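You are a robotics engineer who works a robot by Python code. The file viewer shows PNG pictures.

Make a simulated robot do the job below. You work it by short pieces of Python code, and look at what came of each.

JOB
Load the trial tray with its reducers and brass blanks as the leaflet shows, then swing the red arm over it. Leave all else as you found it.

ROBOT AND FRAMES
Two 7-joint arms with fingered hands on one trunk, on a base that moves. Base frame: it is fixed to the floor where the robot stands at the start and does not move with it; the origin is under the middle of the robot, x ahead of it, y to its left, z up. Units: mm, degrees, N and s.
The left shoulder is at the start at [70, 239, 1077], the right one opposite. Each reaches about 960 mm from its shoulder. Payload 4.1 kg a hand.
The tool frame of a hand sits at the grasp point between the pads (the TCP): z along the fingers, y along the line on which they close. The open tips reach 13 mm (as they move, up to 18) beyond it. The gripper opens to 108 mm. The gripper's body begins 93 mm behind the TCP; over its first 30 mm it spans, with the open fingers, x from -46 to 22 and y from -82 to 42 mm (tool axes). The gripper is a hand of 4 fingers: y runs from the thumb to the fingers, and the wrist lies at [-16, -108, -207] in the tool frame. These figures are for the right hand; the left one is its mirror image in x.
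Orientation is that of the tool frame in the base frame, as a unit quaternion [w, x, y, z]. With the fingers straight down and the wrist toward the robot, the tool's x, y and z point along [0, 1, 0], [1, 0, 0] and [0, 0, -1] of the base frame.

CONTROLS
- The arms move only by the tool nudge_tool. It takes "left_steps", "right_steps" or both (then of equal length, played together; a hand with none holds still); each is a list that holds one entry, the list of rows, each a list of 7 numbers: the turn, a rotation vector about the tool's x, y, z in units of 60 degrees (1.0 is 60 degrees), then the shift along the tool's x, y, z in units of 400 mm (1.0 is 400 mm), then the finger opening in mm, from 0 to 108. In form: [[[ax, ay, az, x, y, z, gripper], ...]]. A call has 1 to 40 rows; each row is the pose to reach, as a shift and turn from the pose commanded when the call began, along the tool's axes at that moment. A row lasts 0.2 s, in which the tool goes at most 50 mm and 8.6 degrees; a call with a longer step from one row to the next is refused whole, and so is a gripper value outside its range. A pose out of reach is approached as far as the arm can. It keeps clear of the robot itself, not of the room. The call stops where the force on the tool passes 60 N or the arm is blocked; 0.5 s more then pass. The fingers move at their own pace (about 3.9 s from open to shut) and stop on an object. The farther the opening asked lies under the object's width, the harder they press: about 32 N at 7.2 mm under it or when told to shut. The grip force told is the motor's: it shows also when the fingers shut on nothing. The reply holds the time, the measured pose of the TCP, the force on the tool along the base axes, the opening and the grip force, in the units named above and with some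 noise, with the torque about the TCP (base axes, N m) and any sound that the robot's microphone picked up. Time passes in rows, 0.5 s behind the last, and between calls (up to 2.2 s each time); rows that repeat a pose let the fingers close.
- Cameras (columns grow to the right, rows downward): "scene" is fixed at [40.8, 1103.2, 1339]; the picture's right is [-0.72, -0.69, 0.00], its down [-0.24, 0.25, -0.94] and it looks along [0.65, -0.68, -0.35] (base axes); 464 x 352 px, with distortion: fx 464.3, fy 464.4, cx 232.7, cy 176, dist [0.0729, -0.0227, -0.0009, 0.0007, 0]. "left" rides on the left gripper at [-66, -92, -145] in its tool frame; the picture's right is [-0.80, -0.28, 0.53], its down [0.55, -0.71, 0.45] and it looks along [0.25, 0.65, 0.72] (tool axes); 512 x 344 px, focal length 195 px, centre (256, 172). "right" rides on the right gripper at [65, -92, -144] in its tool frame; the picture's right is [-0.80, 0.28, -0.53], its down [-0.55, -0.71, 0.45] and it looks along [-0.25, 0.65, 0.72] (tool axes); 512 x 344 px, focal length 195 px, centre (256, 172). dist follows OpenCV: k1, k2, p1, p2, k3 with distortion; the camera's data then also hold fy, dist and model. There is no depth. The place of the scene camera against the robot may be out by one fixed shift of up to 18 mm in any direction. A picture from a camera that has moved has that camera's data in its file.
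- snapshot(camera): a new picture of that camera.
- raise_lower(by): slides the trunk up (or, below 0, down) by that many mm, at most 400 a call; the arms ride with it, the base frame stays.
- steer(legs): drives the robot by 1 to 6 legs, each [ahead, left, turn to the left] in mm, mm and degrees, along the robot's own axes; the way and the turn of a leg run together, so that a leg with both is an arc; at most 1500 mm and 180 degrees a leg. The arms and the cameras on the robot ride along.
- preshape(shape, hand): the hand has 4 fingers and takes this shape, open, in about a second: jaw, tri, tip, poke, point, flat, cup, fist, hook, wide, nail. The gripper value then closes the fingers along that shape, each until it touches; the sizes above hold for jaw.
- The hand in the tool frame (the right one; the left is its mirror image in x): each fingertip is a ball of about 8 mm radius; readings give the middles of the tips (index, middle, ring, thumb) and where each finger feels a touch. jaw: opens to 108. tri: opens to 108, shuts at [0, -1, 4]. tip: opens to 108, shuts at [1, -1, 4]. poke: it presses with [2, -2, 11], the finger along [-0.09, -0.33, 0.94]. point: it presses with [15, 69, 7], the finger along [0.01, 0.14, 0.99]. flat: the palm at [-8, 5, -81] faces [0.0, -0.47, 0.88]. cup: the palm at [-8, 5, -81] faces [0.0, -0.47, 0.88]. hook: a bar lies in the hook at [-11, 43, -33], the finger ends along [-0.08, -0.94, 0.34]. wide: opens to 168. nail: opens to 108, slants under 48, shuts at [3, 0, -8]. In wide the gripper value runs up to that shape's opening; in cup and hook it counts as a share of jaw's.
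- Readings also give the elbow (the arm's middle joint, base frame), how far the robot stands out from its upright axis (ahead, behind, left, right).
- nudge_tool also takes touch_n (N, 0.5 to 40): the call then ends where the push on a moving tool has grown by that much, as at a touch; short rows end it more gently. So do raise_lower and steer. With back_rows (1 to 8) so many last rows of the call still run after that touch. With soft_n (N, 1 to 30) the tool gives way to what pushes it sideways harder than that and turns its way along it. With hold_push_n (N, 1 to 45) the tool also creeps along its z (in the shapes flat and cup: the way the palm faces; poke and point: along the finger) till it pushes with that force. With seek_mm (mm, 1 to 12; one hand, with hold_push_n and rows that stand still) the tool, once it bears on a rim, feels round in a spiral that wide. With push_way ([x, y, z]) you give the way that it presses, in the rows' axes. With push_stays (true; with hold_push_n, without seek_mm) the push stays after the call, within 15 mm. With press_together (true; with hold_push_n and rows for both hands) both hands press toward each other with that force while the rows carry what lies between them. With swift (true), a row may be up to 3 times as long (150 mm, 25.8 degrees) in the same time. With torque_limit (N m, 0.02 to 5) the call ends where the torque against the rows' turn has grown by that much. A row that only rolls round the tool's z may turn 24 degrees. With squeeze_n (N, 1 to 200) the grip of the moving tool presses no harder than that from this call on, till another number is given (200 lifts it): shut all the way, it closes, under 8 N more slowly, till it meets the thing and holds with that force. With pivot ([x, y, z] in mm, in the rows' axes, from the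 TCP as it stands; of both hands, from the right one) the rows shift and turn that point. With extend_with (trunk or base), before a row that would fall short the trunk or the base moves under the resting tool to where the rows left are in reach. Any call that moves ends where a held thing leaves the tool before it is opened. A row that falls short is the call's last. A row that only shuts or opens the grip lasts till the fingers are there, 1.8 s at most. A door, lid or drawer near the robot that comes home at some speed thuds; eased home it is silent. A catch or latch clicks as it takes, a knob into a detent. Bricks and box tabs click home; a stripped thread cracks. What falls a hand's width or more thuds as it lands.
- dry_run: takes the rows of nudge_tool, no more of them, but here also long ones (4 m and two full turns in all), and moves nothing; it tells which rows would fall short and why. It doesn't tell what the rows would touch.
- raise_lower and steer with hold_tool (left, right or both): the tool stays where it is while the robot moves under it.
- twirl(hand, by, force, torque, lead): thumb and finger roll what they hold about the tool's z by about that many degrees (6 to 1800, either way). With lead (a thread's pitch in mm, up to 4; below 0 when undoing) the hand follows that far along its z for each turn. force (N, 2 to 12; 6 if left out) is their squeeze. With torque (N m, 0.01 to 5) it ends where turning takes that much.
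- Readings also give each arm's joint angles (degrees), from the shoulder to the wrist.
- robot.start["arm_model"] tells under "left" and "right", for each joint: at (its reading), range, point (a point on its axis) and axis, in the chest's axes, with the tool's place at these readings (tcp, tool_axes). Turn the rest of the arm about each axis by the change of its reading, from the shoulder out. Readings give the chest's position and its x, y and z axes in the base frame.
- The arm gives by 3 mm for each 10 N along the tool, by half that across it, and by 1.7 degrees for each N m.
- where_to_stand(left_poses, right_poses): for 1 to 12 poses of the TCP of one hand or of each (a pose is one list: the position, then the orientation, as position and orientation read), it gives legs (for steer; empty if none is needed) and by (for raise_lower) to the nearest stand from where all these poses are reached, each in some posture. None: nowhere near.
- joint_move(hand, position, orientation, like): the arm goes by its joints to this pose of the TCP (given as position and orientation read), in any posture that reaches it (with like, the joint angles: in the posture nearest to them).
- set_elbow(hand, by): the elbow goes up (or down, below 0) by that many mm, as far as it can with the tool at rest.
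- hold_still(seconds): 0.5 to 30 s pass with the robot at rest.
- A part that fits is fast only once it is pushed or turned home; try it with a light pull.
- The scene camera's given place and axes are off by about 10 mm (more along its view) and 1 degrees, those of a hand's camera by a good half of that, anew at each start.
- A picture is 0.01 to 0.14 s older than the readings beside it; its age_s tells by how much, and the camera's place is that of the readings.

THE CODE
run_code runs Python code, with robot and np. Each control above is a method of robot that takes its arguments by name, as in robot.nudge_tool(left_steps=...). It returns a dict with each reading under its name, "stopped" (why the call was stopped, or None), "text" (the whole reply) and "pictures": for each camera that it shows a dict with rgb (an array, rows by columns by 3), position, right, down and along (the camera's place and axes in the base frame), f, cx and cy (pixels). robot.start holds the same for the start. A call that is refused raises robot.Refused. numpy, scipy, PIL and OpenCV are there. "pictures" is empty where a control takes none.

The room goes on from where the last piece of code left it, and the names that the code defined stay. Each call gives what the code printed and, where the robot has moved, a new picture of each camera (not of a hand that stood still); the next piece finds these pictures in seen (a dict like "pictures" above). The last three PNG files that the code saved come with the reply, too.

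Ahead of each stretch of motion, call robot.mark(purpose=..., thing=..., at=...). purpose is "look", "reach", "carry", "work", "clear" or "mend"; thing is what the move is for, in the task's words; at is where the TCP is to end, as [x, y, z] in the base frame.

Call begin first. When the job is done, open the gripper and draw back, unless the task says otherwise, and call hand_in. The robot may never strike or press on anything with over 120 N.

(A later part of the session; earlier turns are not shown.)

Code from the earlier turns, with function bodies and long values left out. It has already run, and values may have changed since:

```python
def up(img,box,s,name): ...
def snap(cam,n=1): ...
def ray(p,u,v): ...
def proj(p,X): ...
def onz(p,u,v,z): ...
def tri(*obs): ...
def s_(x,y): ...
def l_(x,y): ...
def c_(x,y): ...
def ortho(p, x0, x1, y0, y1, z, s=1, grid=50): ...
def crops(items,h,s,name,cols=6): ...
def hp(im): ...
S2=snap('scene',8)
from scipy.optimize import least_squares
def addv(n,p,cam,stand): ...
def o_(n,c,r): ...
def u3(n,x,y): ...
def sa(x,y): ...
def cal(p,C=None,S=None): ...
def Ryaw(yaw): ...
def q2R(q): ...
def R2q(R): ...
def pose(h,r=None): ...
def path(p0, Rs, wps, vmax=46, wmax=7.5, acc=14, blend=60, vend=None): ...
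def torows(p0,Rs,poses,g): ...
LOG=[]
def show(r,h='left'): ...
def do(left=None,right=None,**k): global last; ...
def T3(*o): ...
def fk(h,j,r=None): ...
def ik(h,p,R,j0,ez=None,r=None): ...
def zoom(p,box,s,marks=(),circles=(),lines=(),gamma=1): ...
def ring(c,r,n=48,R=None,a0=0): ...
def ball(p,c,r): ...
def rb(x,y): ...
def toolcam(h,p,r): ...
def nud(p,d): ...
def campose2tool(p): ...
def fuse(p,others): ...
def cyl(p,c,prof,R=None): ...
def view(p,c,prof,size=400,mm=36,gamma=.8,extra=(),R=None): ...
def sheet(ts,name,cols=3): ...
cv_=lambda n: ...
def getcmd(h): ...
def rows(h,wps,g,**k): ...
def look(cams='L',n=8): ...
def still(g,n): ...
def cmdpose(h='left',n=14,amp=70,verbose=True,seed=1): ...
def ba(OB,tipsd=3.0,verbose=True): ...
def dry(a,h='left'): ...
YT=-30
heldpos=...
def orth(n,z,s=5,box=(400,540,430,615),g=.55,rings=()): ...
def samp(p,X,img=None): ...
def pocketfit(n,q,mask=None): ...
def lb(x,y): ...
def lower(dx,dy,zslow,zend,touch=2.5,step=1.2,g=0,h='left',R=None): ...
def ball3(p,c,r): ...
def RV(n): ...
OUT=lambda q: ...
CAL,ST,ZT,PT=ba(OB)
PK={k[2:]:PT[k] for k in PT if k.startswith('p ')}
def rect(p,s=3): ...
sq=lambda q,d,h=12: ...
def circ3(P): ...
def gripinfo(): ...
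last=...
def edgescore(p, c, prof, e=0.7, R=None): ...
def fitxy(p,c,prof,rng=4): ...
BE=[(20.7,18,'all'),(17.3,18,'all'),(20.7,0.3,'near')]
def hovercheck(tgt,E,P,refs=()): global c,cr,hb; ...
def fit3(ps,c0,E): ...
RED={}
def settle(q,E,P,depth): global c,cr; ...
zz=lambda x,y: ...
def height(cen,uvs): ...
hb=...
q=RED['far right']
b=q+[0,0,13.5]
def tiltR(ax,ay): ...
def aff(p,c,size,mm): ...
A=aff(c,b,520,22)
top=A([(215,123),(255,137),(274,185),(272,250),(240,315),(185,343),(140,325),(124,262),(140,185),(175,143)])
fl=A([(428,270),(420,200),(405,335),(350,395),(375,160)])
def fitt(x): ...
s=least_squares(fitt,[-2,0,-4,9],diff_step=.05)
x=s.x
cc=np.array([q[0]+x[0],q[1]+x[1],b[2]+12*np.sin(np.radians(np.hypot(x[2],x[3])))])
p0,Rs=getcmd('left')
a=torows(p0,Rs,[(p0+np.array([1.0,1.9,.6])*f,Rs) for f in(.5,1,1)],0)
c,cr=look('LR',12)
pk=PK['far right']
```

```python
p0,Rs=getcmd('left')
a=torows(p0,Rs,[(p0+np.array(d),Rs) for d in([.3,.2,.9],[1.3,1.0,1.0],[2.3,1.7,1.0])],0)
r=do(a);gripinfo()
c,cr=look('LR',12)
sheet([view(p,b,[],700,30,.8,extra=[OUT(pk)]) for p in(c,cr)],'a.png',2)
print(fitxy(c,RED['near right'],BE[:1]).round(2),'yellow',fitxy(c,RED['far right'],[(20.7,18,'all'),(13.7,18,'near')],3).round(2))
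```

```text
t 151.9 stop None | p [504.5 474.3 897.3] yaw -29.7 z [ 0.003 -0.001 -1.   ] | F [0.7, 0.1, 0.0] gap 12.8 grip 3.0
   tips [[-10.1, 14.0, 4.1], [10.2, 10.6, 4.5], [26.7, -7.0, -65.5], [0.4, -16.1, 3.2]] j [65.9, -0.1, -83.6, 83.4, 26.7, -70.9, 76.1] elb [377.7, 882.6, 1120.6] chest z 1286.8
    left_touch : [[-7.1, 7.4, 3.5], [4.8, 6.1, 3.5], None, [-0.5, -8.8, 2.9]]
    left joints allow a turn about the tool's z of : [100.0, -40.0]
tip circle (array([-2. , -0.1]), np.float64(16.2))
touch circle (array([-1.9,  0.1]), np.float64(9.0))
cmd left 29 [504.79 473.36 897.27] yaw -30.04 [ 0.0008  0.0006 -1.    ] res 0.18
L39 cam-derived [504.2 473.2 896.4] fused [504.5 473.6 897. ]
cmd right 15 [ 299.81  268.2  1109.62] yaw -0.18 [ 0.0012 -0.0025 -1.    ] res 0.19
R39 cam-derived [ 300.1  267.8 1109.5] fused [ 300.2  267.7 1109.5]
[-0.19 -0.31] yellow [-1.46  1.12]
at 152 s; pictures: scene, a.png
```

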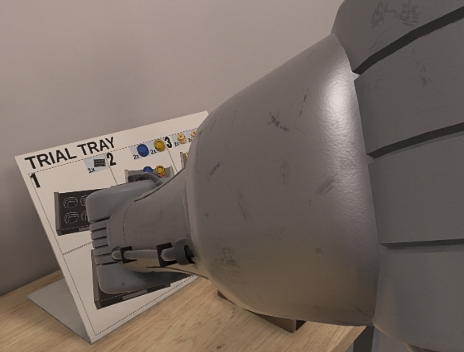

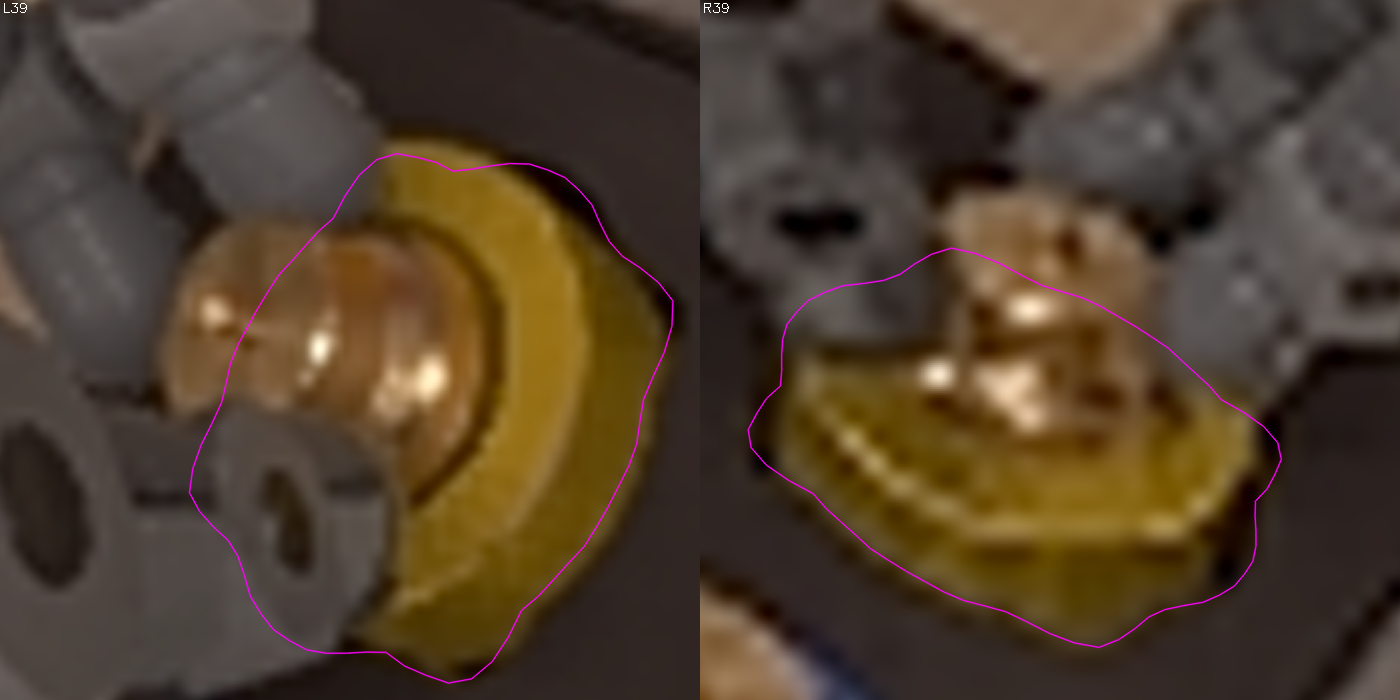

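```python
r=do(still(30,1))
c,cr=look('LR',12)
dy=fitxy(c,RED['far right'],[(20.7,18,'all'),(13.7,18,'near')],3);print(fitxy(c,RED['near right'],BE[:1]).round(2),'yellow',dy.round(2))
SP=[(12.2,0),(12.2,4.5),(9.3,15.2)]
sheet([view(p,b+[*dy,0],P,700,26,.9,extra=[ring(q+[*dy,18],20.7)] if P else []) for P in(SP[1:],[]) for p in(c,cr)],'a.png',2)
```

```text
t 153.3 stop None | p [504.3 473.9 897.6] yaw -29.7 z [ 0.003 -0.001 -1.   ] | F [-0.5, 0.2, 0.1] gap 29.2 grip 0.0
   tips [[-9.9, 22.7, 3.8], [9.7, 23.2, 3.8], [26.6, -7.5, -59.4], [0.5, -23.8, 3.3]] j [65.9, -0.1, -83.6, 83.4, 26.7, -70.9, 76.1] elb [377.7, 882.6, 1120.6] chest z 1286.8
    left_mean force : [0.1, 0.14, -0.32]
    right_mean force : [0.07, 0.09, 0.07]
    left joints allow a turn about the tool's z of : [100.0, -40.0]
cmd left 29 [504.71 473.76 897.07] yaw -30.03 [ 0.0006  0.0003 -1.    ] res 0.19
L40 cam-derived [503.9 472.8 896.7] fused [504.3 473.5 897.1]
cmd right 15 [ 299.81  268.2  1109.62] yaw -0.18 [ 0.0012 -0.0025 -1.    ] res 0.19
R40 cam-derived [ 300.1  267.9 1109.5] fused [ 300.2  267.7 1109.5]
[-0.19 -0.11] yellow [-1.02  1.91]
at 153 s; pictures: scene, left, a.png
```

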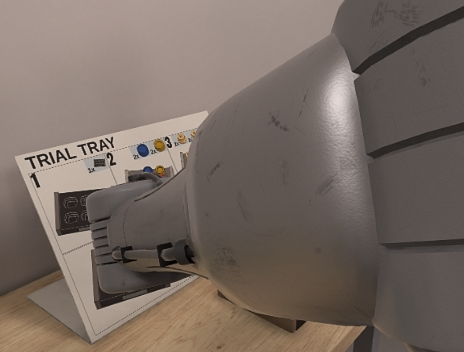

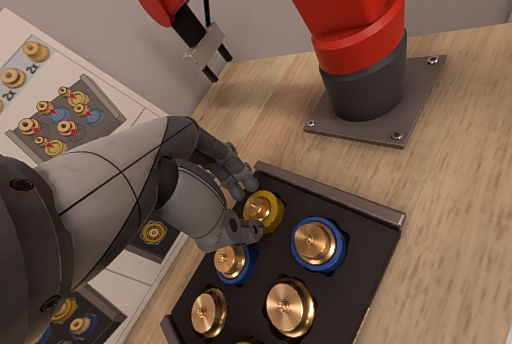

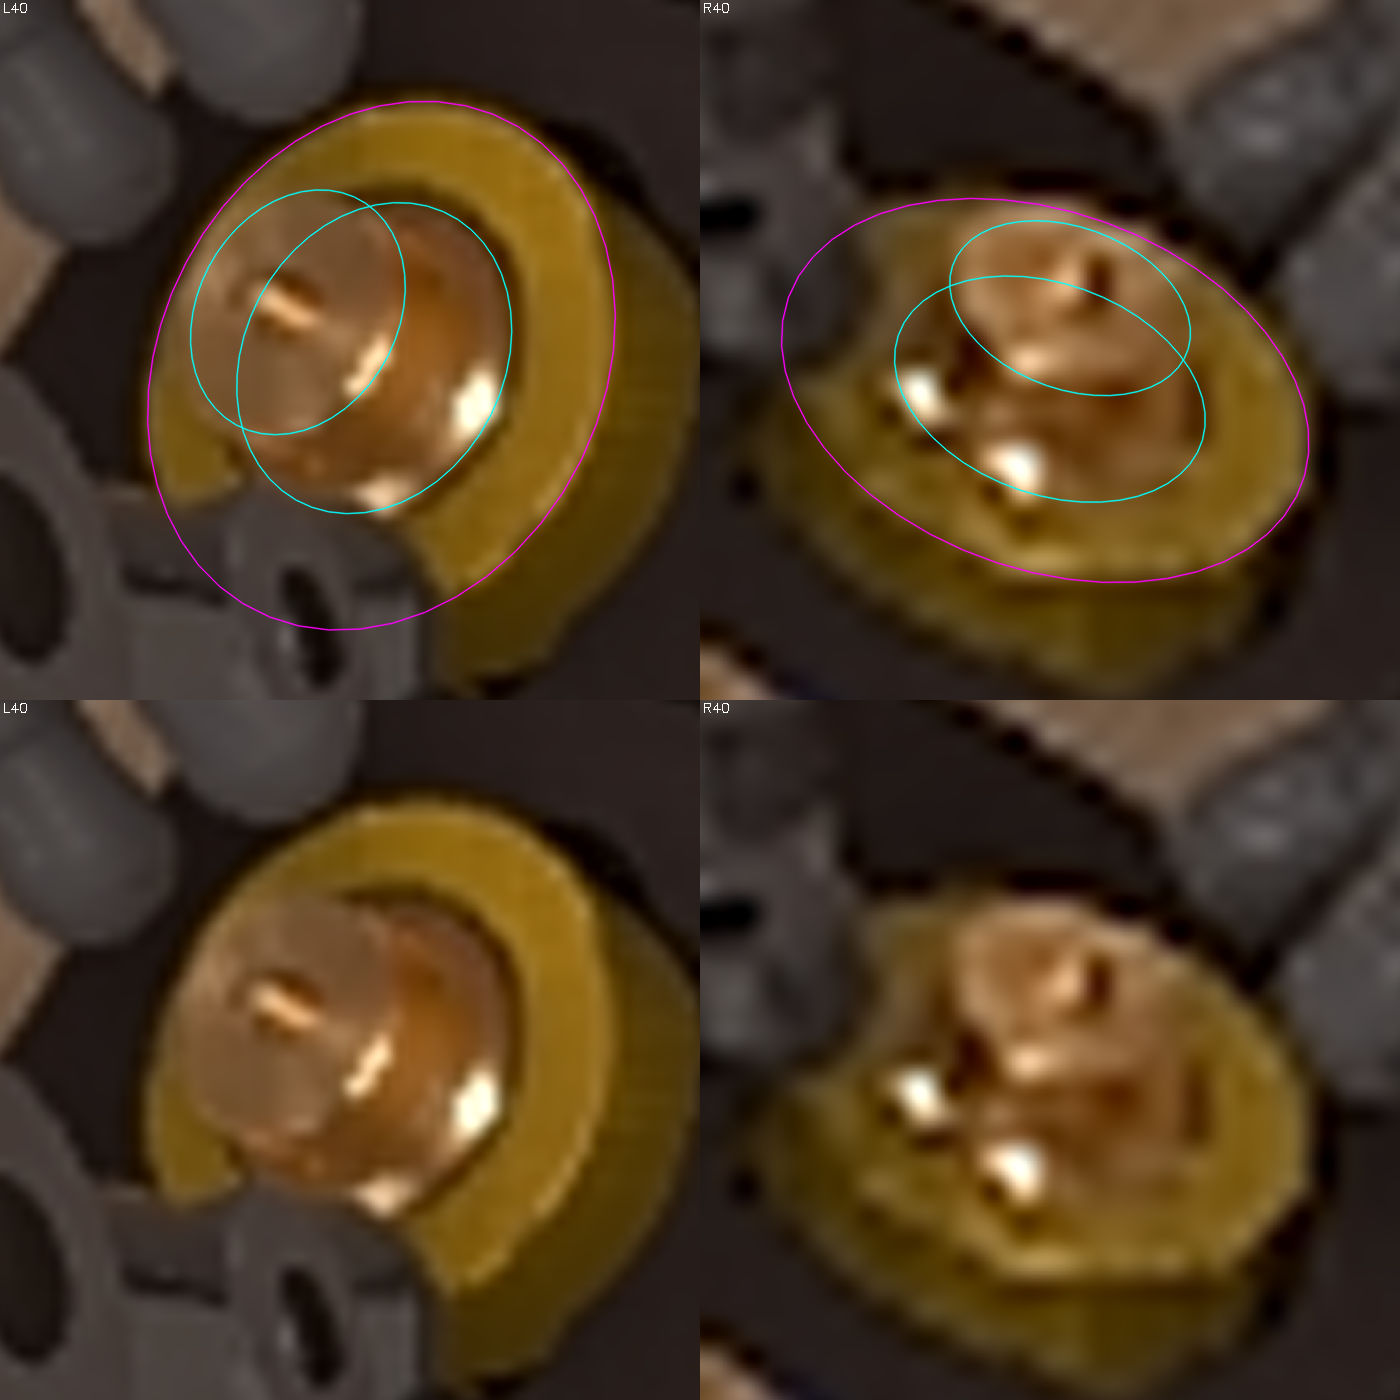

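```python
RED['far right']=RED['far right']+[-.85,2.0,0]
m=np.array([521.2,1415.7,ZT]);Y=80
robot.mark(purpose="reach",thing="second small brass blank",at=[float(m[0]),float(m[1]),867.3])
p0,_=getcmd('left')
a=rows('left',[([p0[0],p0[1],960],YT),([485,950,990],0),([*m[:2],1010],Y),([*m[:2],897],Y)],34,blend=38)
for x in a[:3]: x[6]=30.
if dry(a):
    r=do(a);c,cr=look('LR');SE=[(12.2,.5,'near'),(9.3,15.2,'all')];d=fitxy(c,m,SE,4);off=m[:2]+d-c['tool'][0][:2];print('offset',off,d)
    sheet([view(c,m+[*d,0],SP,600,26,.8),view(cr,PK['near mid']+[20,-15,0],[],600,95,.7)],'a.png',2)
```

```text
28 every row is in reach
t 159.9 stop None | p [ 521.3 1414.9  896.8] yaw 80.0 z [-0.002  0.002 -1.   ] | F [-0.4, -0.4, 0.1] gap 33.0 grip 0.0
   tips [[-9.4, 24.8, 4.0], [9.0, 25.3, 3.9], [27.1, -6.9, -59.8], [1.8, -24.6, 2.9]] j [31.1, 78.5, -57.8, 91.5, 42.4, -74.4, 115.0] elb [168.3, 1343.1, 1226.8] chest z 1288.8
    left joints allow a turn about the tool's z of : [70.0, -90.0]
cmd left 30 [ 520.8  1415.31  896.46] yaw 80.00 [ 0.0004  0.     -1.    ] res 0.22
L41 cam-derived [ 521.5 1414.3  896.5] fused [ 521.2 1414.8  896.6]
cmd right 15 [ 299.81  268.2  1109.62] yaw -0.18 [ 0.0012 -0.0025 -1.    ] res 0.19
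R41 cam-derived [ 300.7  267.6 1110.1] fused [ 300.5  267.6 1109.4]
offset [-2.82996862  1.78879131] [-2.82537479  0.90961902]
at 160 s; pictures: scene, left, a.png
```

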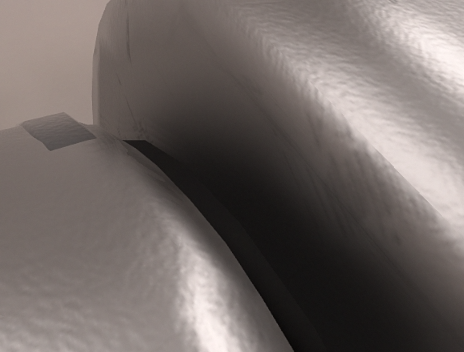

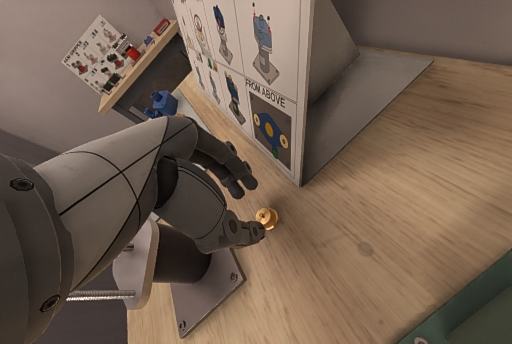

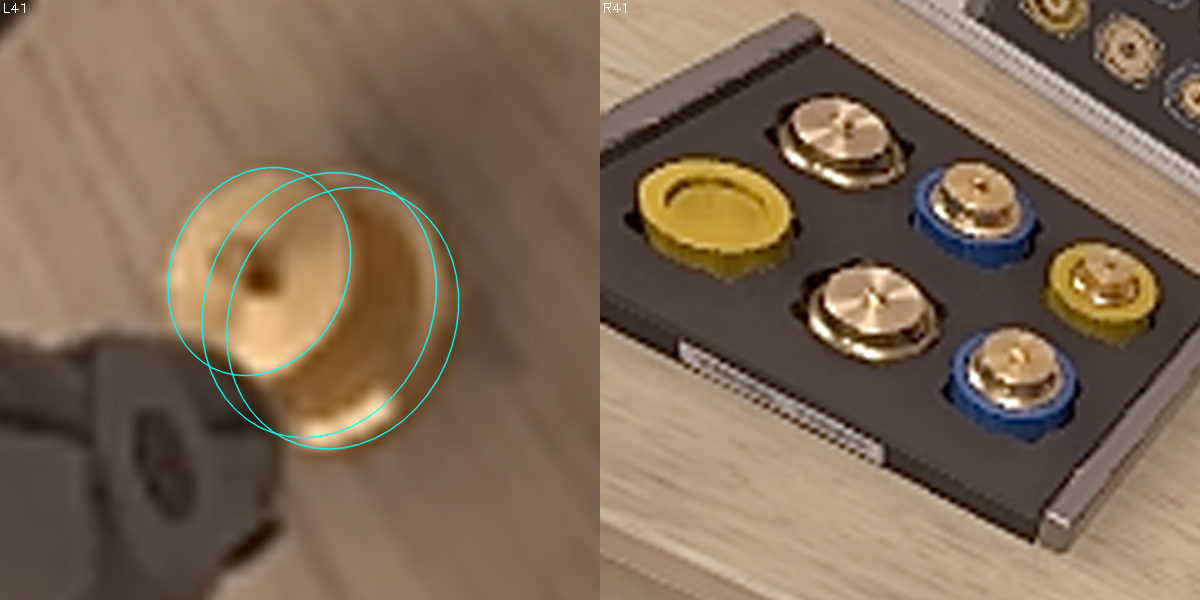

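```python
p0,_=getcmd('left')
a=rows('left',[([p0[0]-2.9,p0[1]+.5,867.2],Y)],34,acc=8)
if dry(a):
    r=do(a);r=do(still(0,1),squeeze_n=5)
    if gripinfo():
        c,=look('L');zg=c['tool'][0][2]-ZT-.5;cg=c
        q=RED['near left'];robot.mark(purpose="carry",thing="second small brass blank",at=[float(q[0]),float(q[1]),896])
        tg=q[:2]+[-1.3,.9];p0,_=getcmd('left')
        a=rows('left',[([*p0[:2],1015],Y),([490,950,990],0),([*tg,955],YT),([*tg,904],YT)],0,blend=35,acc=12)
        if dry(a):
            r=do(a);hovercheck(q,SE,SP,())
            for p in(c,cr): print(fitxy(p,RED['near right'],BE[:1]).round(2),fitxy(p,q,[(20.7,18,'near'),(13.7,18,'near')],2).round(2))
            sheet([view(p,[*q[:2],hb[2]],P,520,27,.8,extra=[ring(q+[0,0,18],20.7),ring(q+[0,0,18],13.7)] if P else []) if p is not cg else view(cg,heldpos(cg,zg,(0,1.5)),P,520,27,.8) for P in([SP[0],SP[2]],[]) for p in(cg,c,cr)],'a.png',3)
```

```text
4 every row is in reach
t 161.1 stop None | p [ 518.5 1415.4  869.5] yaw 80.0 z [-0.004  0.002 -1.   ] | F [0.3, 0.2, 0.4] gap 33.0 grip 0.1
   tips [[-9.4, 24.8, 4.0], [9.0, 25.3, 3.9], [27.1, -6.9, -59.8], [1.8, -24.6, 2.9]] j [29.5, 76.0, -58.4, 88.9, 40.2, -72.4, 115.9] elb [165.8, 1335.3, 1210.0] chest z 1288.8
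    left joints allow a turn about the tool's z of : [70.0, -80.0]
t 162.8 stop None | p [ 518.5 1415.1  869.6] yaw 80.0 z [-0.002  0.002 -1.   ] | F [0.3, -1.1, 0.6] gap 11.0 grip 4.4
   tips [[-9.8, 12.9, 3.7], [8.4, 11.6, 4.0], [27.1, -6.8, -64.4], [0.1, -15.5, 3.3]] j [29.5, 76.0, -58.4, 89.0, 40.2, -72.4, 115.9] elb [165.8, 1335.3, 1210.0] chest z 1288.8
    left_mean force : [-0.1, 0.02, 0.03]
    left_touch : [[-8.3, 7.0, 4.0], [4.5, 6.8, 7.1], None, [-0.5, -9.0, 2.5]]
    right_mean force : [0.23, -0.02, -0.23]
    left joints allow a turn about the tool's z of : [70.0, -80.0]
tip circle (array([-1.6, -0.2]), np.float64(15.4))
touch circle (array([-2. ,  0.2]), np.float64(9.3))
cmd left 30 [ 517.92 1416.17  867.29] yaw 80.03 [-0.0007 -0.0009 -1.    ] res 0.19
L42 cam-derived [ 518.2 1415.   867.7] fused [ 518.2 1415.4  868.2]
27 every row is in reach
t 169.4 stop None | p [430.3 577.6 904. ] yaw -29.8 z [-0.002 -0.001 -1.   ] | F [0.5, -0.3, -0.4] gap 9.7 grip 4.7
   tips [[-10.2, 13.1, 5.3], [8.5, 11.7, 5.5], [26.7, -5.3, -68.9], [0.1, -15.5, 3.3]] j [58.4, 13.7, -85.8, 111.4, 19.6, -83.3, 81.5] elb [375.8, 985.7, 1089.9] chest z 1285.2
    left_touch : [[-6.7, 7.7, 5.6], [6.0, 7.2, 4.2], None, [0.3, -9.1, 2.4]]
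    left joints allow a turn about the tool's z of : [70.0, -90.0]
tip circle (array([-1.8, -0. ]), np.float64(15.6))
touch circle (array([-0.6,  0.4]), np.float64(9.5))
cmd left 30 [430.96 577.54 903.98] yaw -30.00 [ 0.0011 -0.0001 -1.    ] res 0.19
L43 cam-derived [429.2 576.9 902.7] fused [430.1 577.4 903.6]
cmd right 15 [ 299.81  268.2  1109.62] yaw -0.18 [ 0.0012 -0.0025 -1.    ] res 0.19
R43 cam-derived [ 300.6  266.5 1110.6] fused [ 300.3  267.  1110. ]
held [430.1 577.3 886.4] target [432.3 576.7 864.6]
L43 part [-1.3  -1.03] slope [0.79 0.07] refs []
R43 part [ 0.03 -1.59] slope [0.63 0.69] refs []
[ 0.39 -0.5 ] [-0.11 -0.07]
[ 0.59 -0.66] [-0.09 -1.05]
at 169 s; pictures: scene, left, a.png
```

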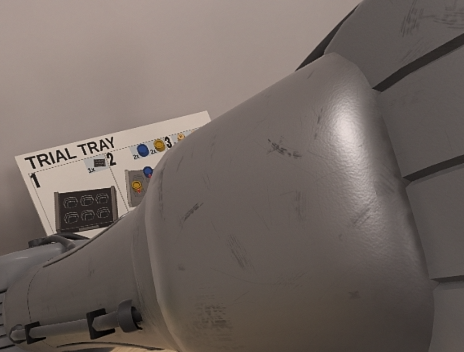

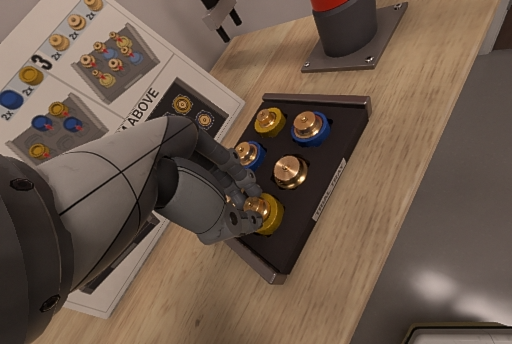

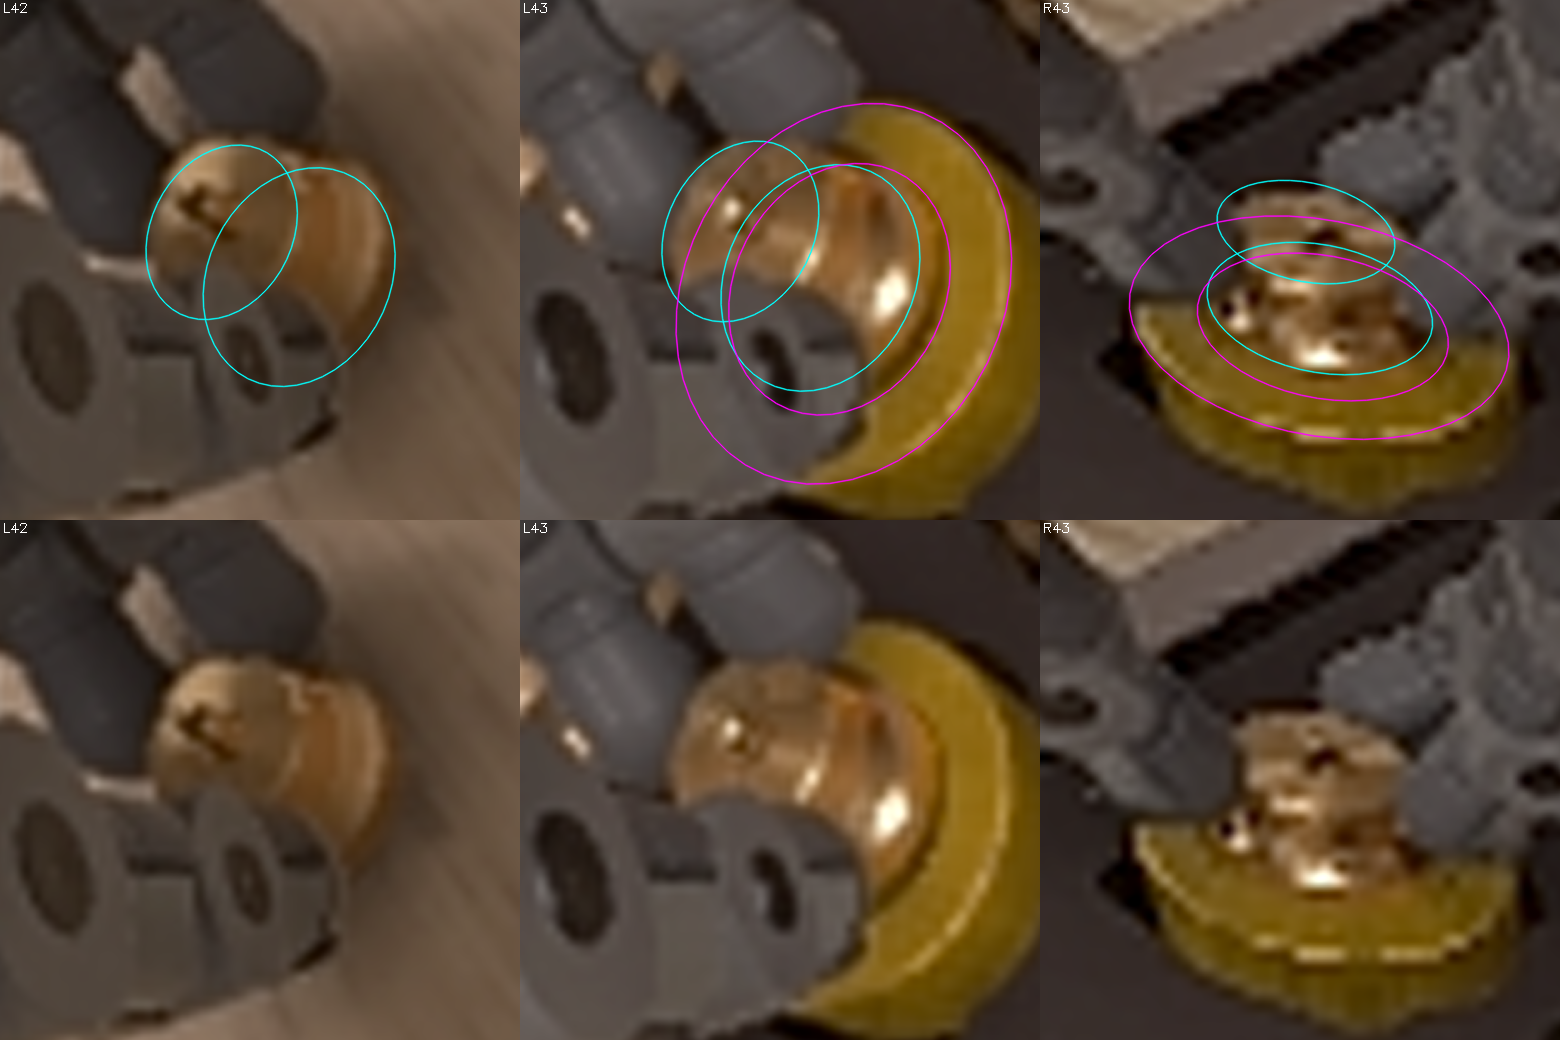

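```python
r=lower(.8,.8,901,896.2)
if getcmd('left')[0][2]<897.5:
    robot.mark(purpose="clear",thing="second small brass blank",at=[400,1000,1050])
    r=do(still(30,1))
c,cr=look('LR',12)
dy=fitxy(c,q,[(20.7,18,'all'),(13.7,18,'near')],3);print('yellow',dy.round(2));b=q+[*dy,13.5]
sheet([view(p,b,P,600,26,.9,extra=[ring(q+[*dy,18],20.7)] if P else []) for P in(SP[1:],[]) for p in(c,cr)],'a.png',2)
H0=np.array([690,315,1060.])
sheet([view(cv_(n),H0,[],520,70,.6) for n in('L0','L1','R1','R2','R3')]+[view(cal(addv('S2',S2,'scene',1)),H0,[],520,70,.6)],'b.png',3)
```

```text
t 171.0 stop None | p [431.6 578.7 895.2] yaw -29.8 z [-0.002 -0.001 -1.   ] | F [-0.7, 0.0, -0.4] gap 9.8 grip 5.3
   tips [[-10.2, 13.1, 5.3], [8.5, 11.7, 5.5], [26.7, -5.3, -68.9], [0.1, -15.5, 3.3]] j [57.8, 13.8, -86.2, 110.7, 18.9, -82.5, 81.4] elb [378.5, 987.9, 1087.6] chest z 1285.2
    left_touch : [[-7.5, 9.6, 5.4], [4.7, 7.6, 4.2], None, [-0.5, -9.7, 4.0]]
    left joints allow a turn about the tool's z of : [70.0, -90.0]
cmd left 30 [431.77 578.37 896.21] yaw -30.01 [ 0.      0.0005 -1.    ] res 0.18
t 172.5 stop None | p [431.6 578.7 895.3] yaw -29.8 z [-0.002 -0.001 -1.   ] | F [-0.5, 0.4, 0.1] gap 28.8 grip 0.0
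   tips [[-10.4, 21.9, 4.4], [8.9, 23.2, 4.3], [26.5, -7.4, -60.8], [0.3, -22.6, 2.9]] j [57.8, 13.8, -86.2, 110.7, 19.0, -82.5, 81.4] elb [378.5, 987.9, 1087.6] chest z 1285.2
    left_mean force : [-0.1, 0.05, -0.05]
    right_mean force : [-0.18, -0.01, -0.01]
    left joints allow a turn about the tool's z of : [70.0, -90.0]
cmd left 30 [431.61 578.75 895.86] yaw -30.07 [-0.      0.0005 -1.    ] res 0.21
L44 cam-derived [432.  578.  895.5] fused [431.7 578.5 895.5]
cmd right 15 [ 299.81  268.2  1109.62] yaw -0.18 [ 0.0012 -0.0025 -1.    ] res 0.19
R44 cam-derived [ 300.5  266.4 1110.6] fused [ 300.3  267.  1110. ]
yellow [ 0.19 -0.21]
at 173 s; pictures: scene, left, a.png, b.png
```

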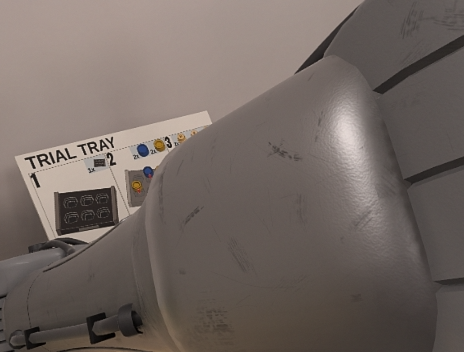

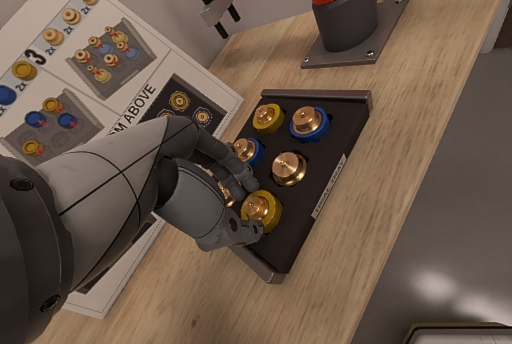

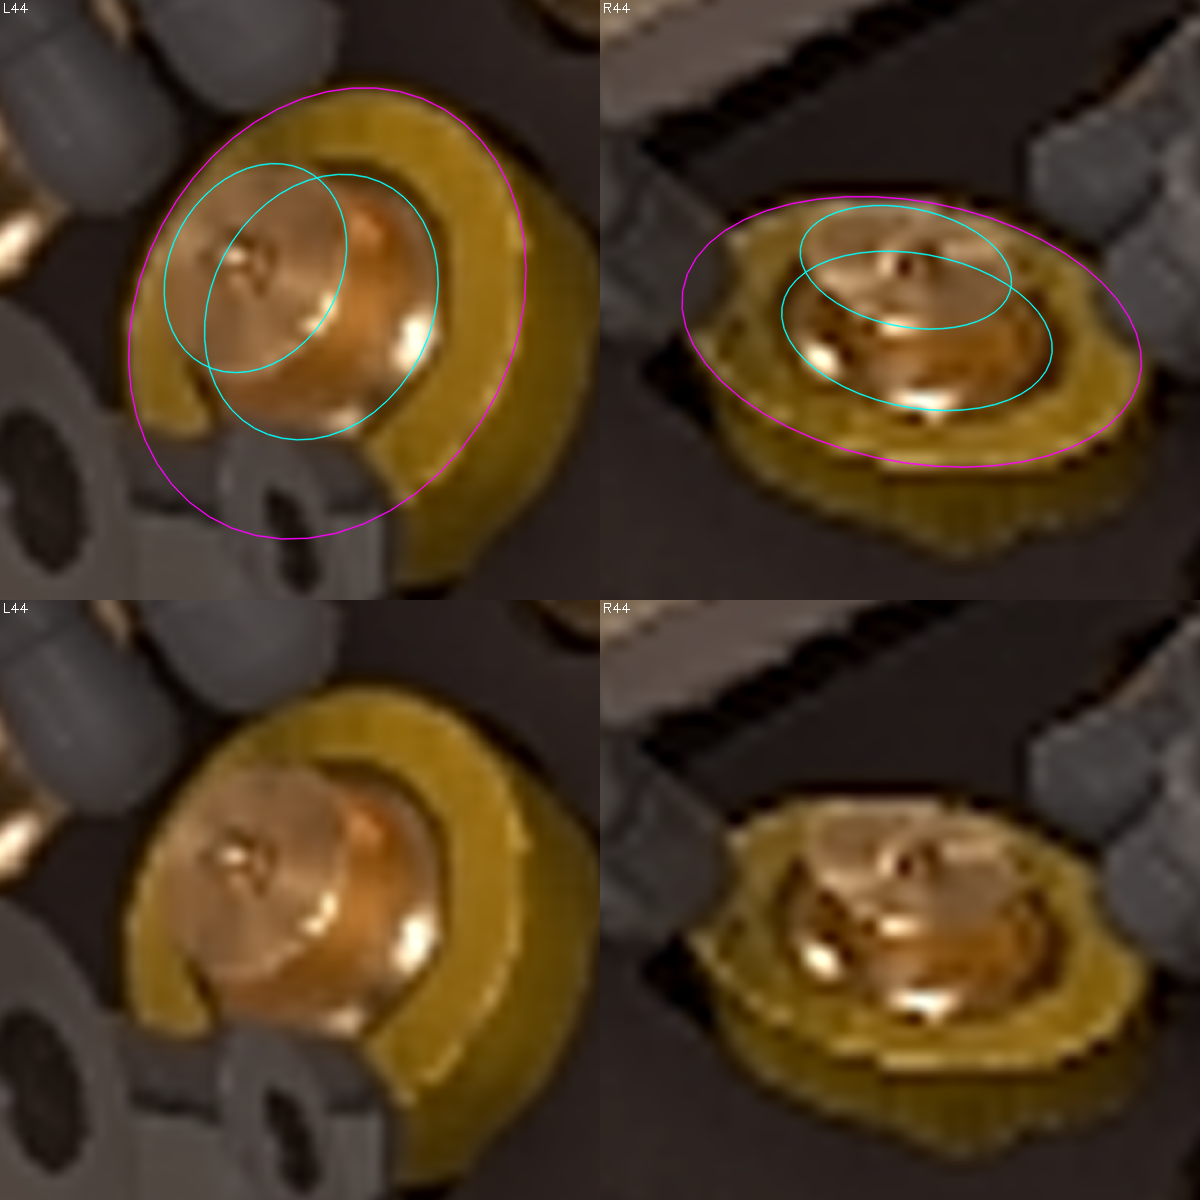

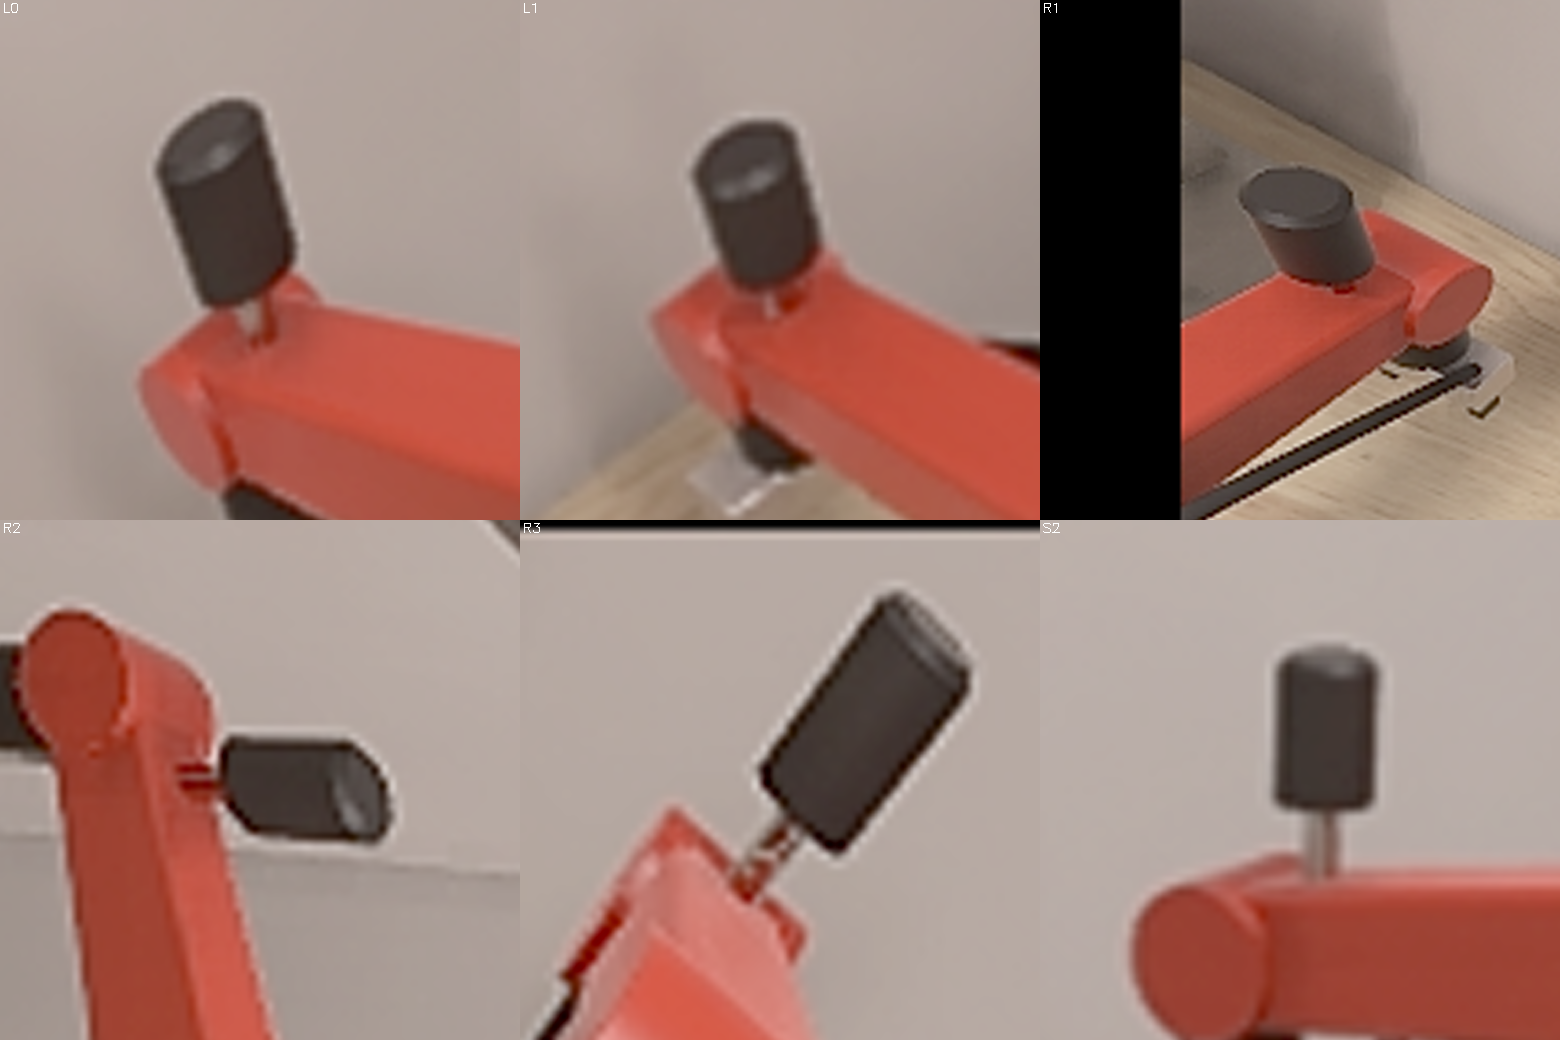

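```python
def hv(n,x,y):
    p=cv_(n);return (p,*aff(p,H0,520,70)([x%520,y%520]))
kt=tri(hv('L0',209,141),hv('L1',745,160),hv('R1',1297,198),hv('R2',360,792),hv('R3',930,634),hv('S2',1327,661));print('knob top',kt)
print('stem foot',tri(hv('L0',263,340),hv('R2',184,777),hv('R3',742,890),hv('S2',1322,876)))
K=kt[0]
ax=(PT['screw far-left']+PT['screw near-right'])/2;print('axis',ax)
g1=tri((cv_('S0'),*s_(506,328)[1:]),(cv_('L0'),*l_(394,405)[1:]));g2=tri((cv_('S0'),*s_(552,306)[1:]),(cv_('L0'),*l_(459,357)[1:]));print(g1,g2)
G=(g1[0]+g2[0])/2;TCN=np.mean(list(PK.values()),0)
ang=lambda p:np.degrees(np.arctan2(p[1]-ax[1],p[0]-ax[0]));rad=lambda p:np.hypot(*(p-ax)[:2])
print('knob',ang(K),rad(K),'gripper',ang(G),rad(G),'tray',TCN,ang(TCN),rad(TCN))
KP=[(12.5,0),(12.5,-38)]
ex=[ring([*ax[:2],z],rr) for z,rr in((860,34),(925,34))]
sheet([view(cv_(n),K,KP,400,50,.7) for n in('L0','R1','R3','S2')]+[view(cv_(n),[*ax[:2],880],[],400,70,.7,extra=ex) for n in('L0','L40','R3','S2')],'a.png',4)
```

```text
knob top (array([ 683.2,  313.7, 1109.9]), [1.0, 0.2, 0.7, 1.3, 0.4, 1.8])
stem foot (array([ 683.6,  314.1, 1051.4]), [1.4, 1.6, 1.0, 2.0])
axis [482.87016396 299.42476611 860.34144806]
(array([704. , 339.1, 912.9]), [0.9, 0.9]) (array([706. , 293.7, 913.3]), [1.2, 1.2])
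knob 4.07593036625058 200.837808968087 gripper 4.370068043248205 222.77751822285833 tray [467.47033585 523.53945607 872.27779104] 93.93084619961184 224.6431591761441
at 173 s; pictures: a.png
```

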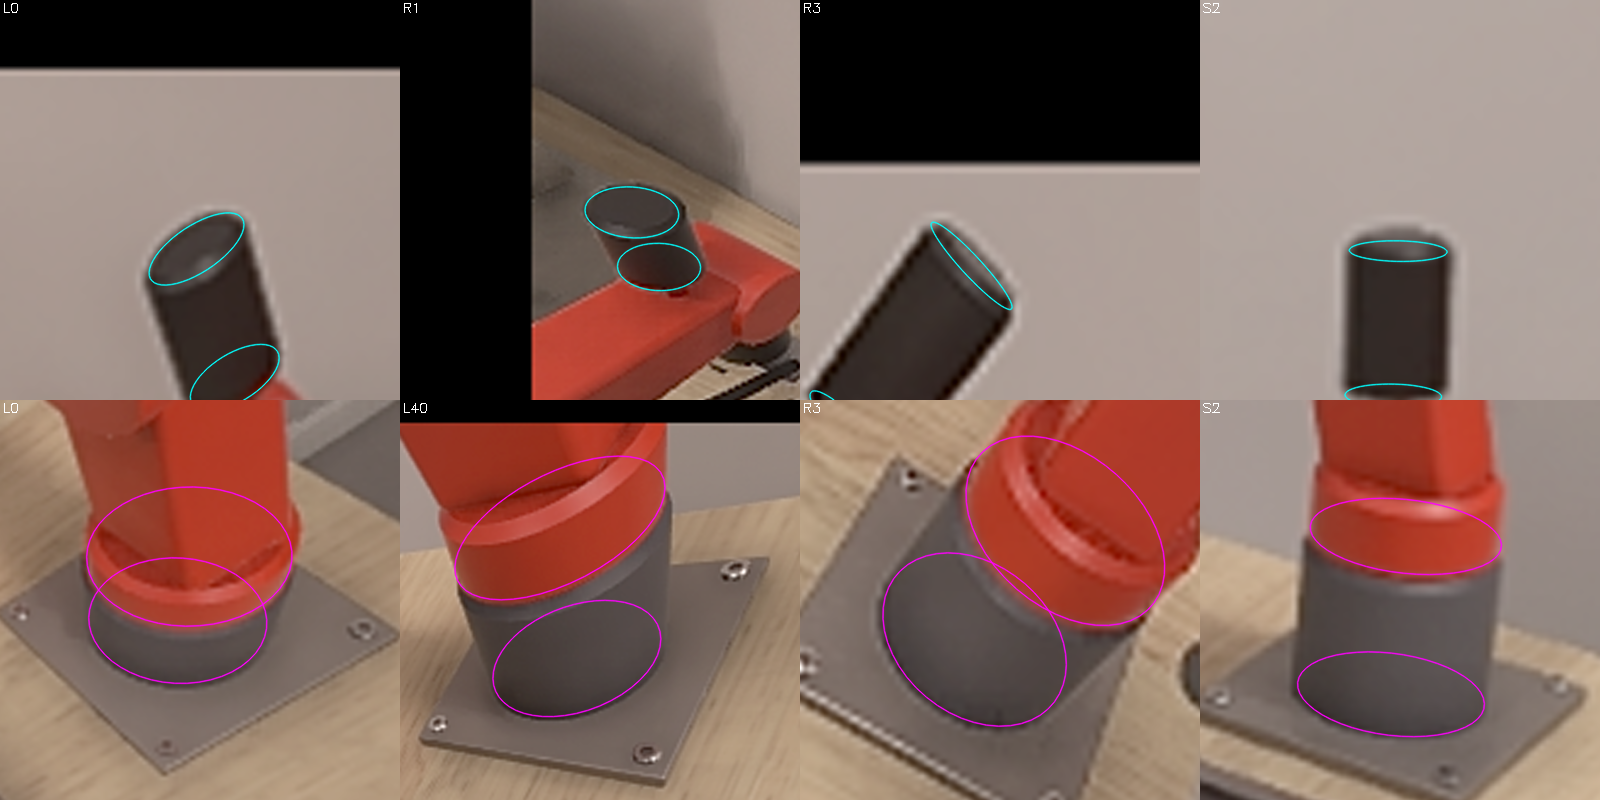

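```python
G0=np.array([705,316,935.])
names=('L0','L31','L35','R0','R2','S2')
sheet([view(cv_(n),G0,[],520,60,.6,extra=[ring(g1[0],3),ring(g2[0],3)]) for n in names],'a.png',3)
E0=np.array([650,436,900.])
edge=np.array([PT['leaflet br'],PT['leaflet tr']])
arc=lambda rr,z:np.array([[ax[0]+rr*np.cos(t),ax[1]+rr*np.sin(t),z] for t in np.radians(np.arange(4,95))])
sheet([view(cv_(n),E0,[],520,110,.7,extra=[edge,arc(223,913)]) for n in('L0','L1','R3','R41','R2','S2')],'b.png',3)
```

```text
at 173 s; pictures: a.png, b.png
```

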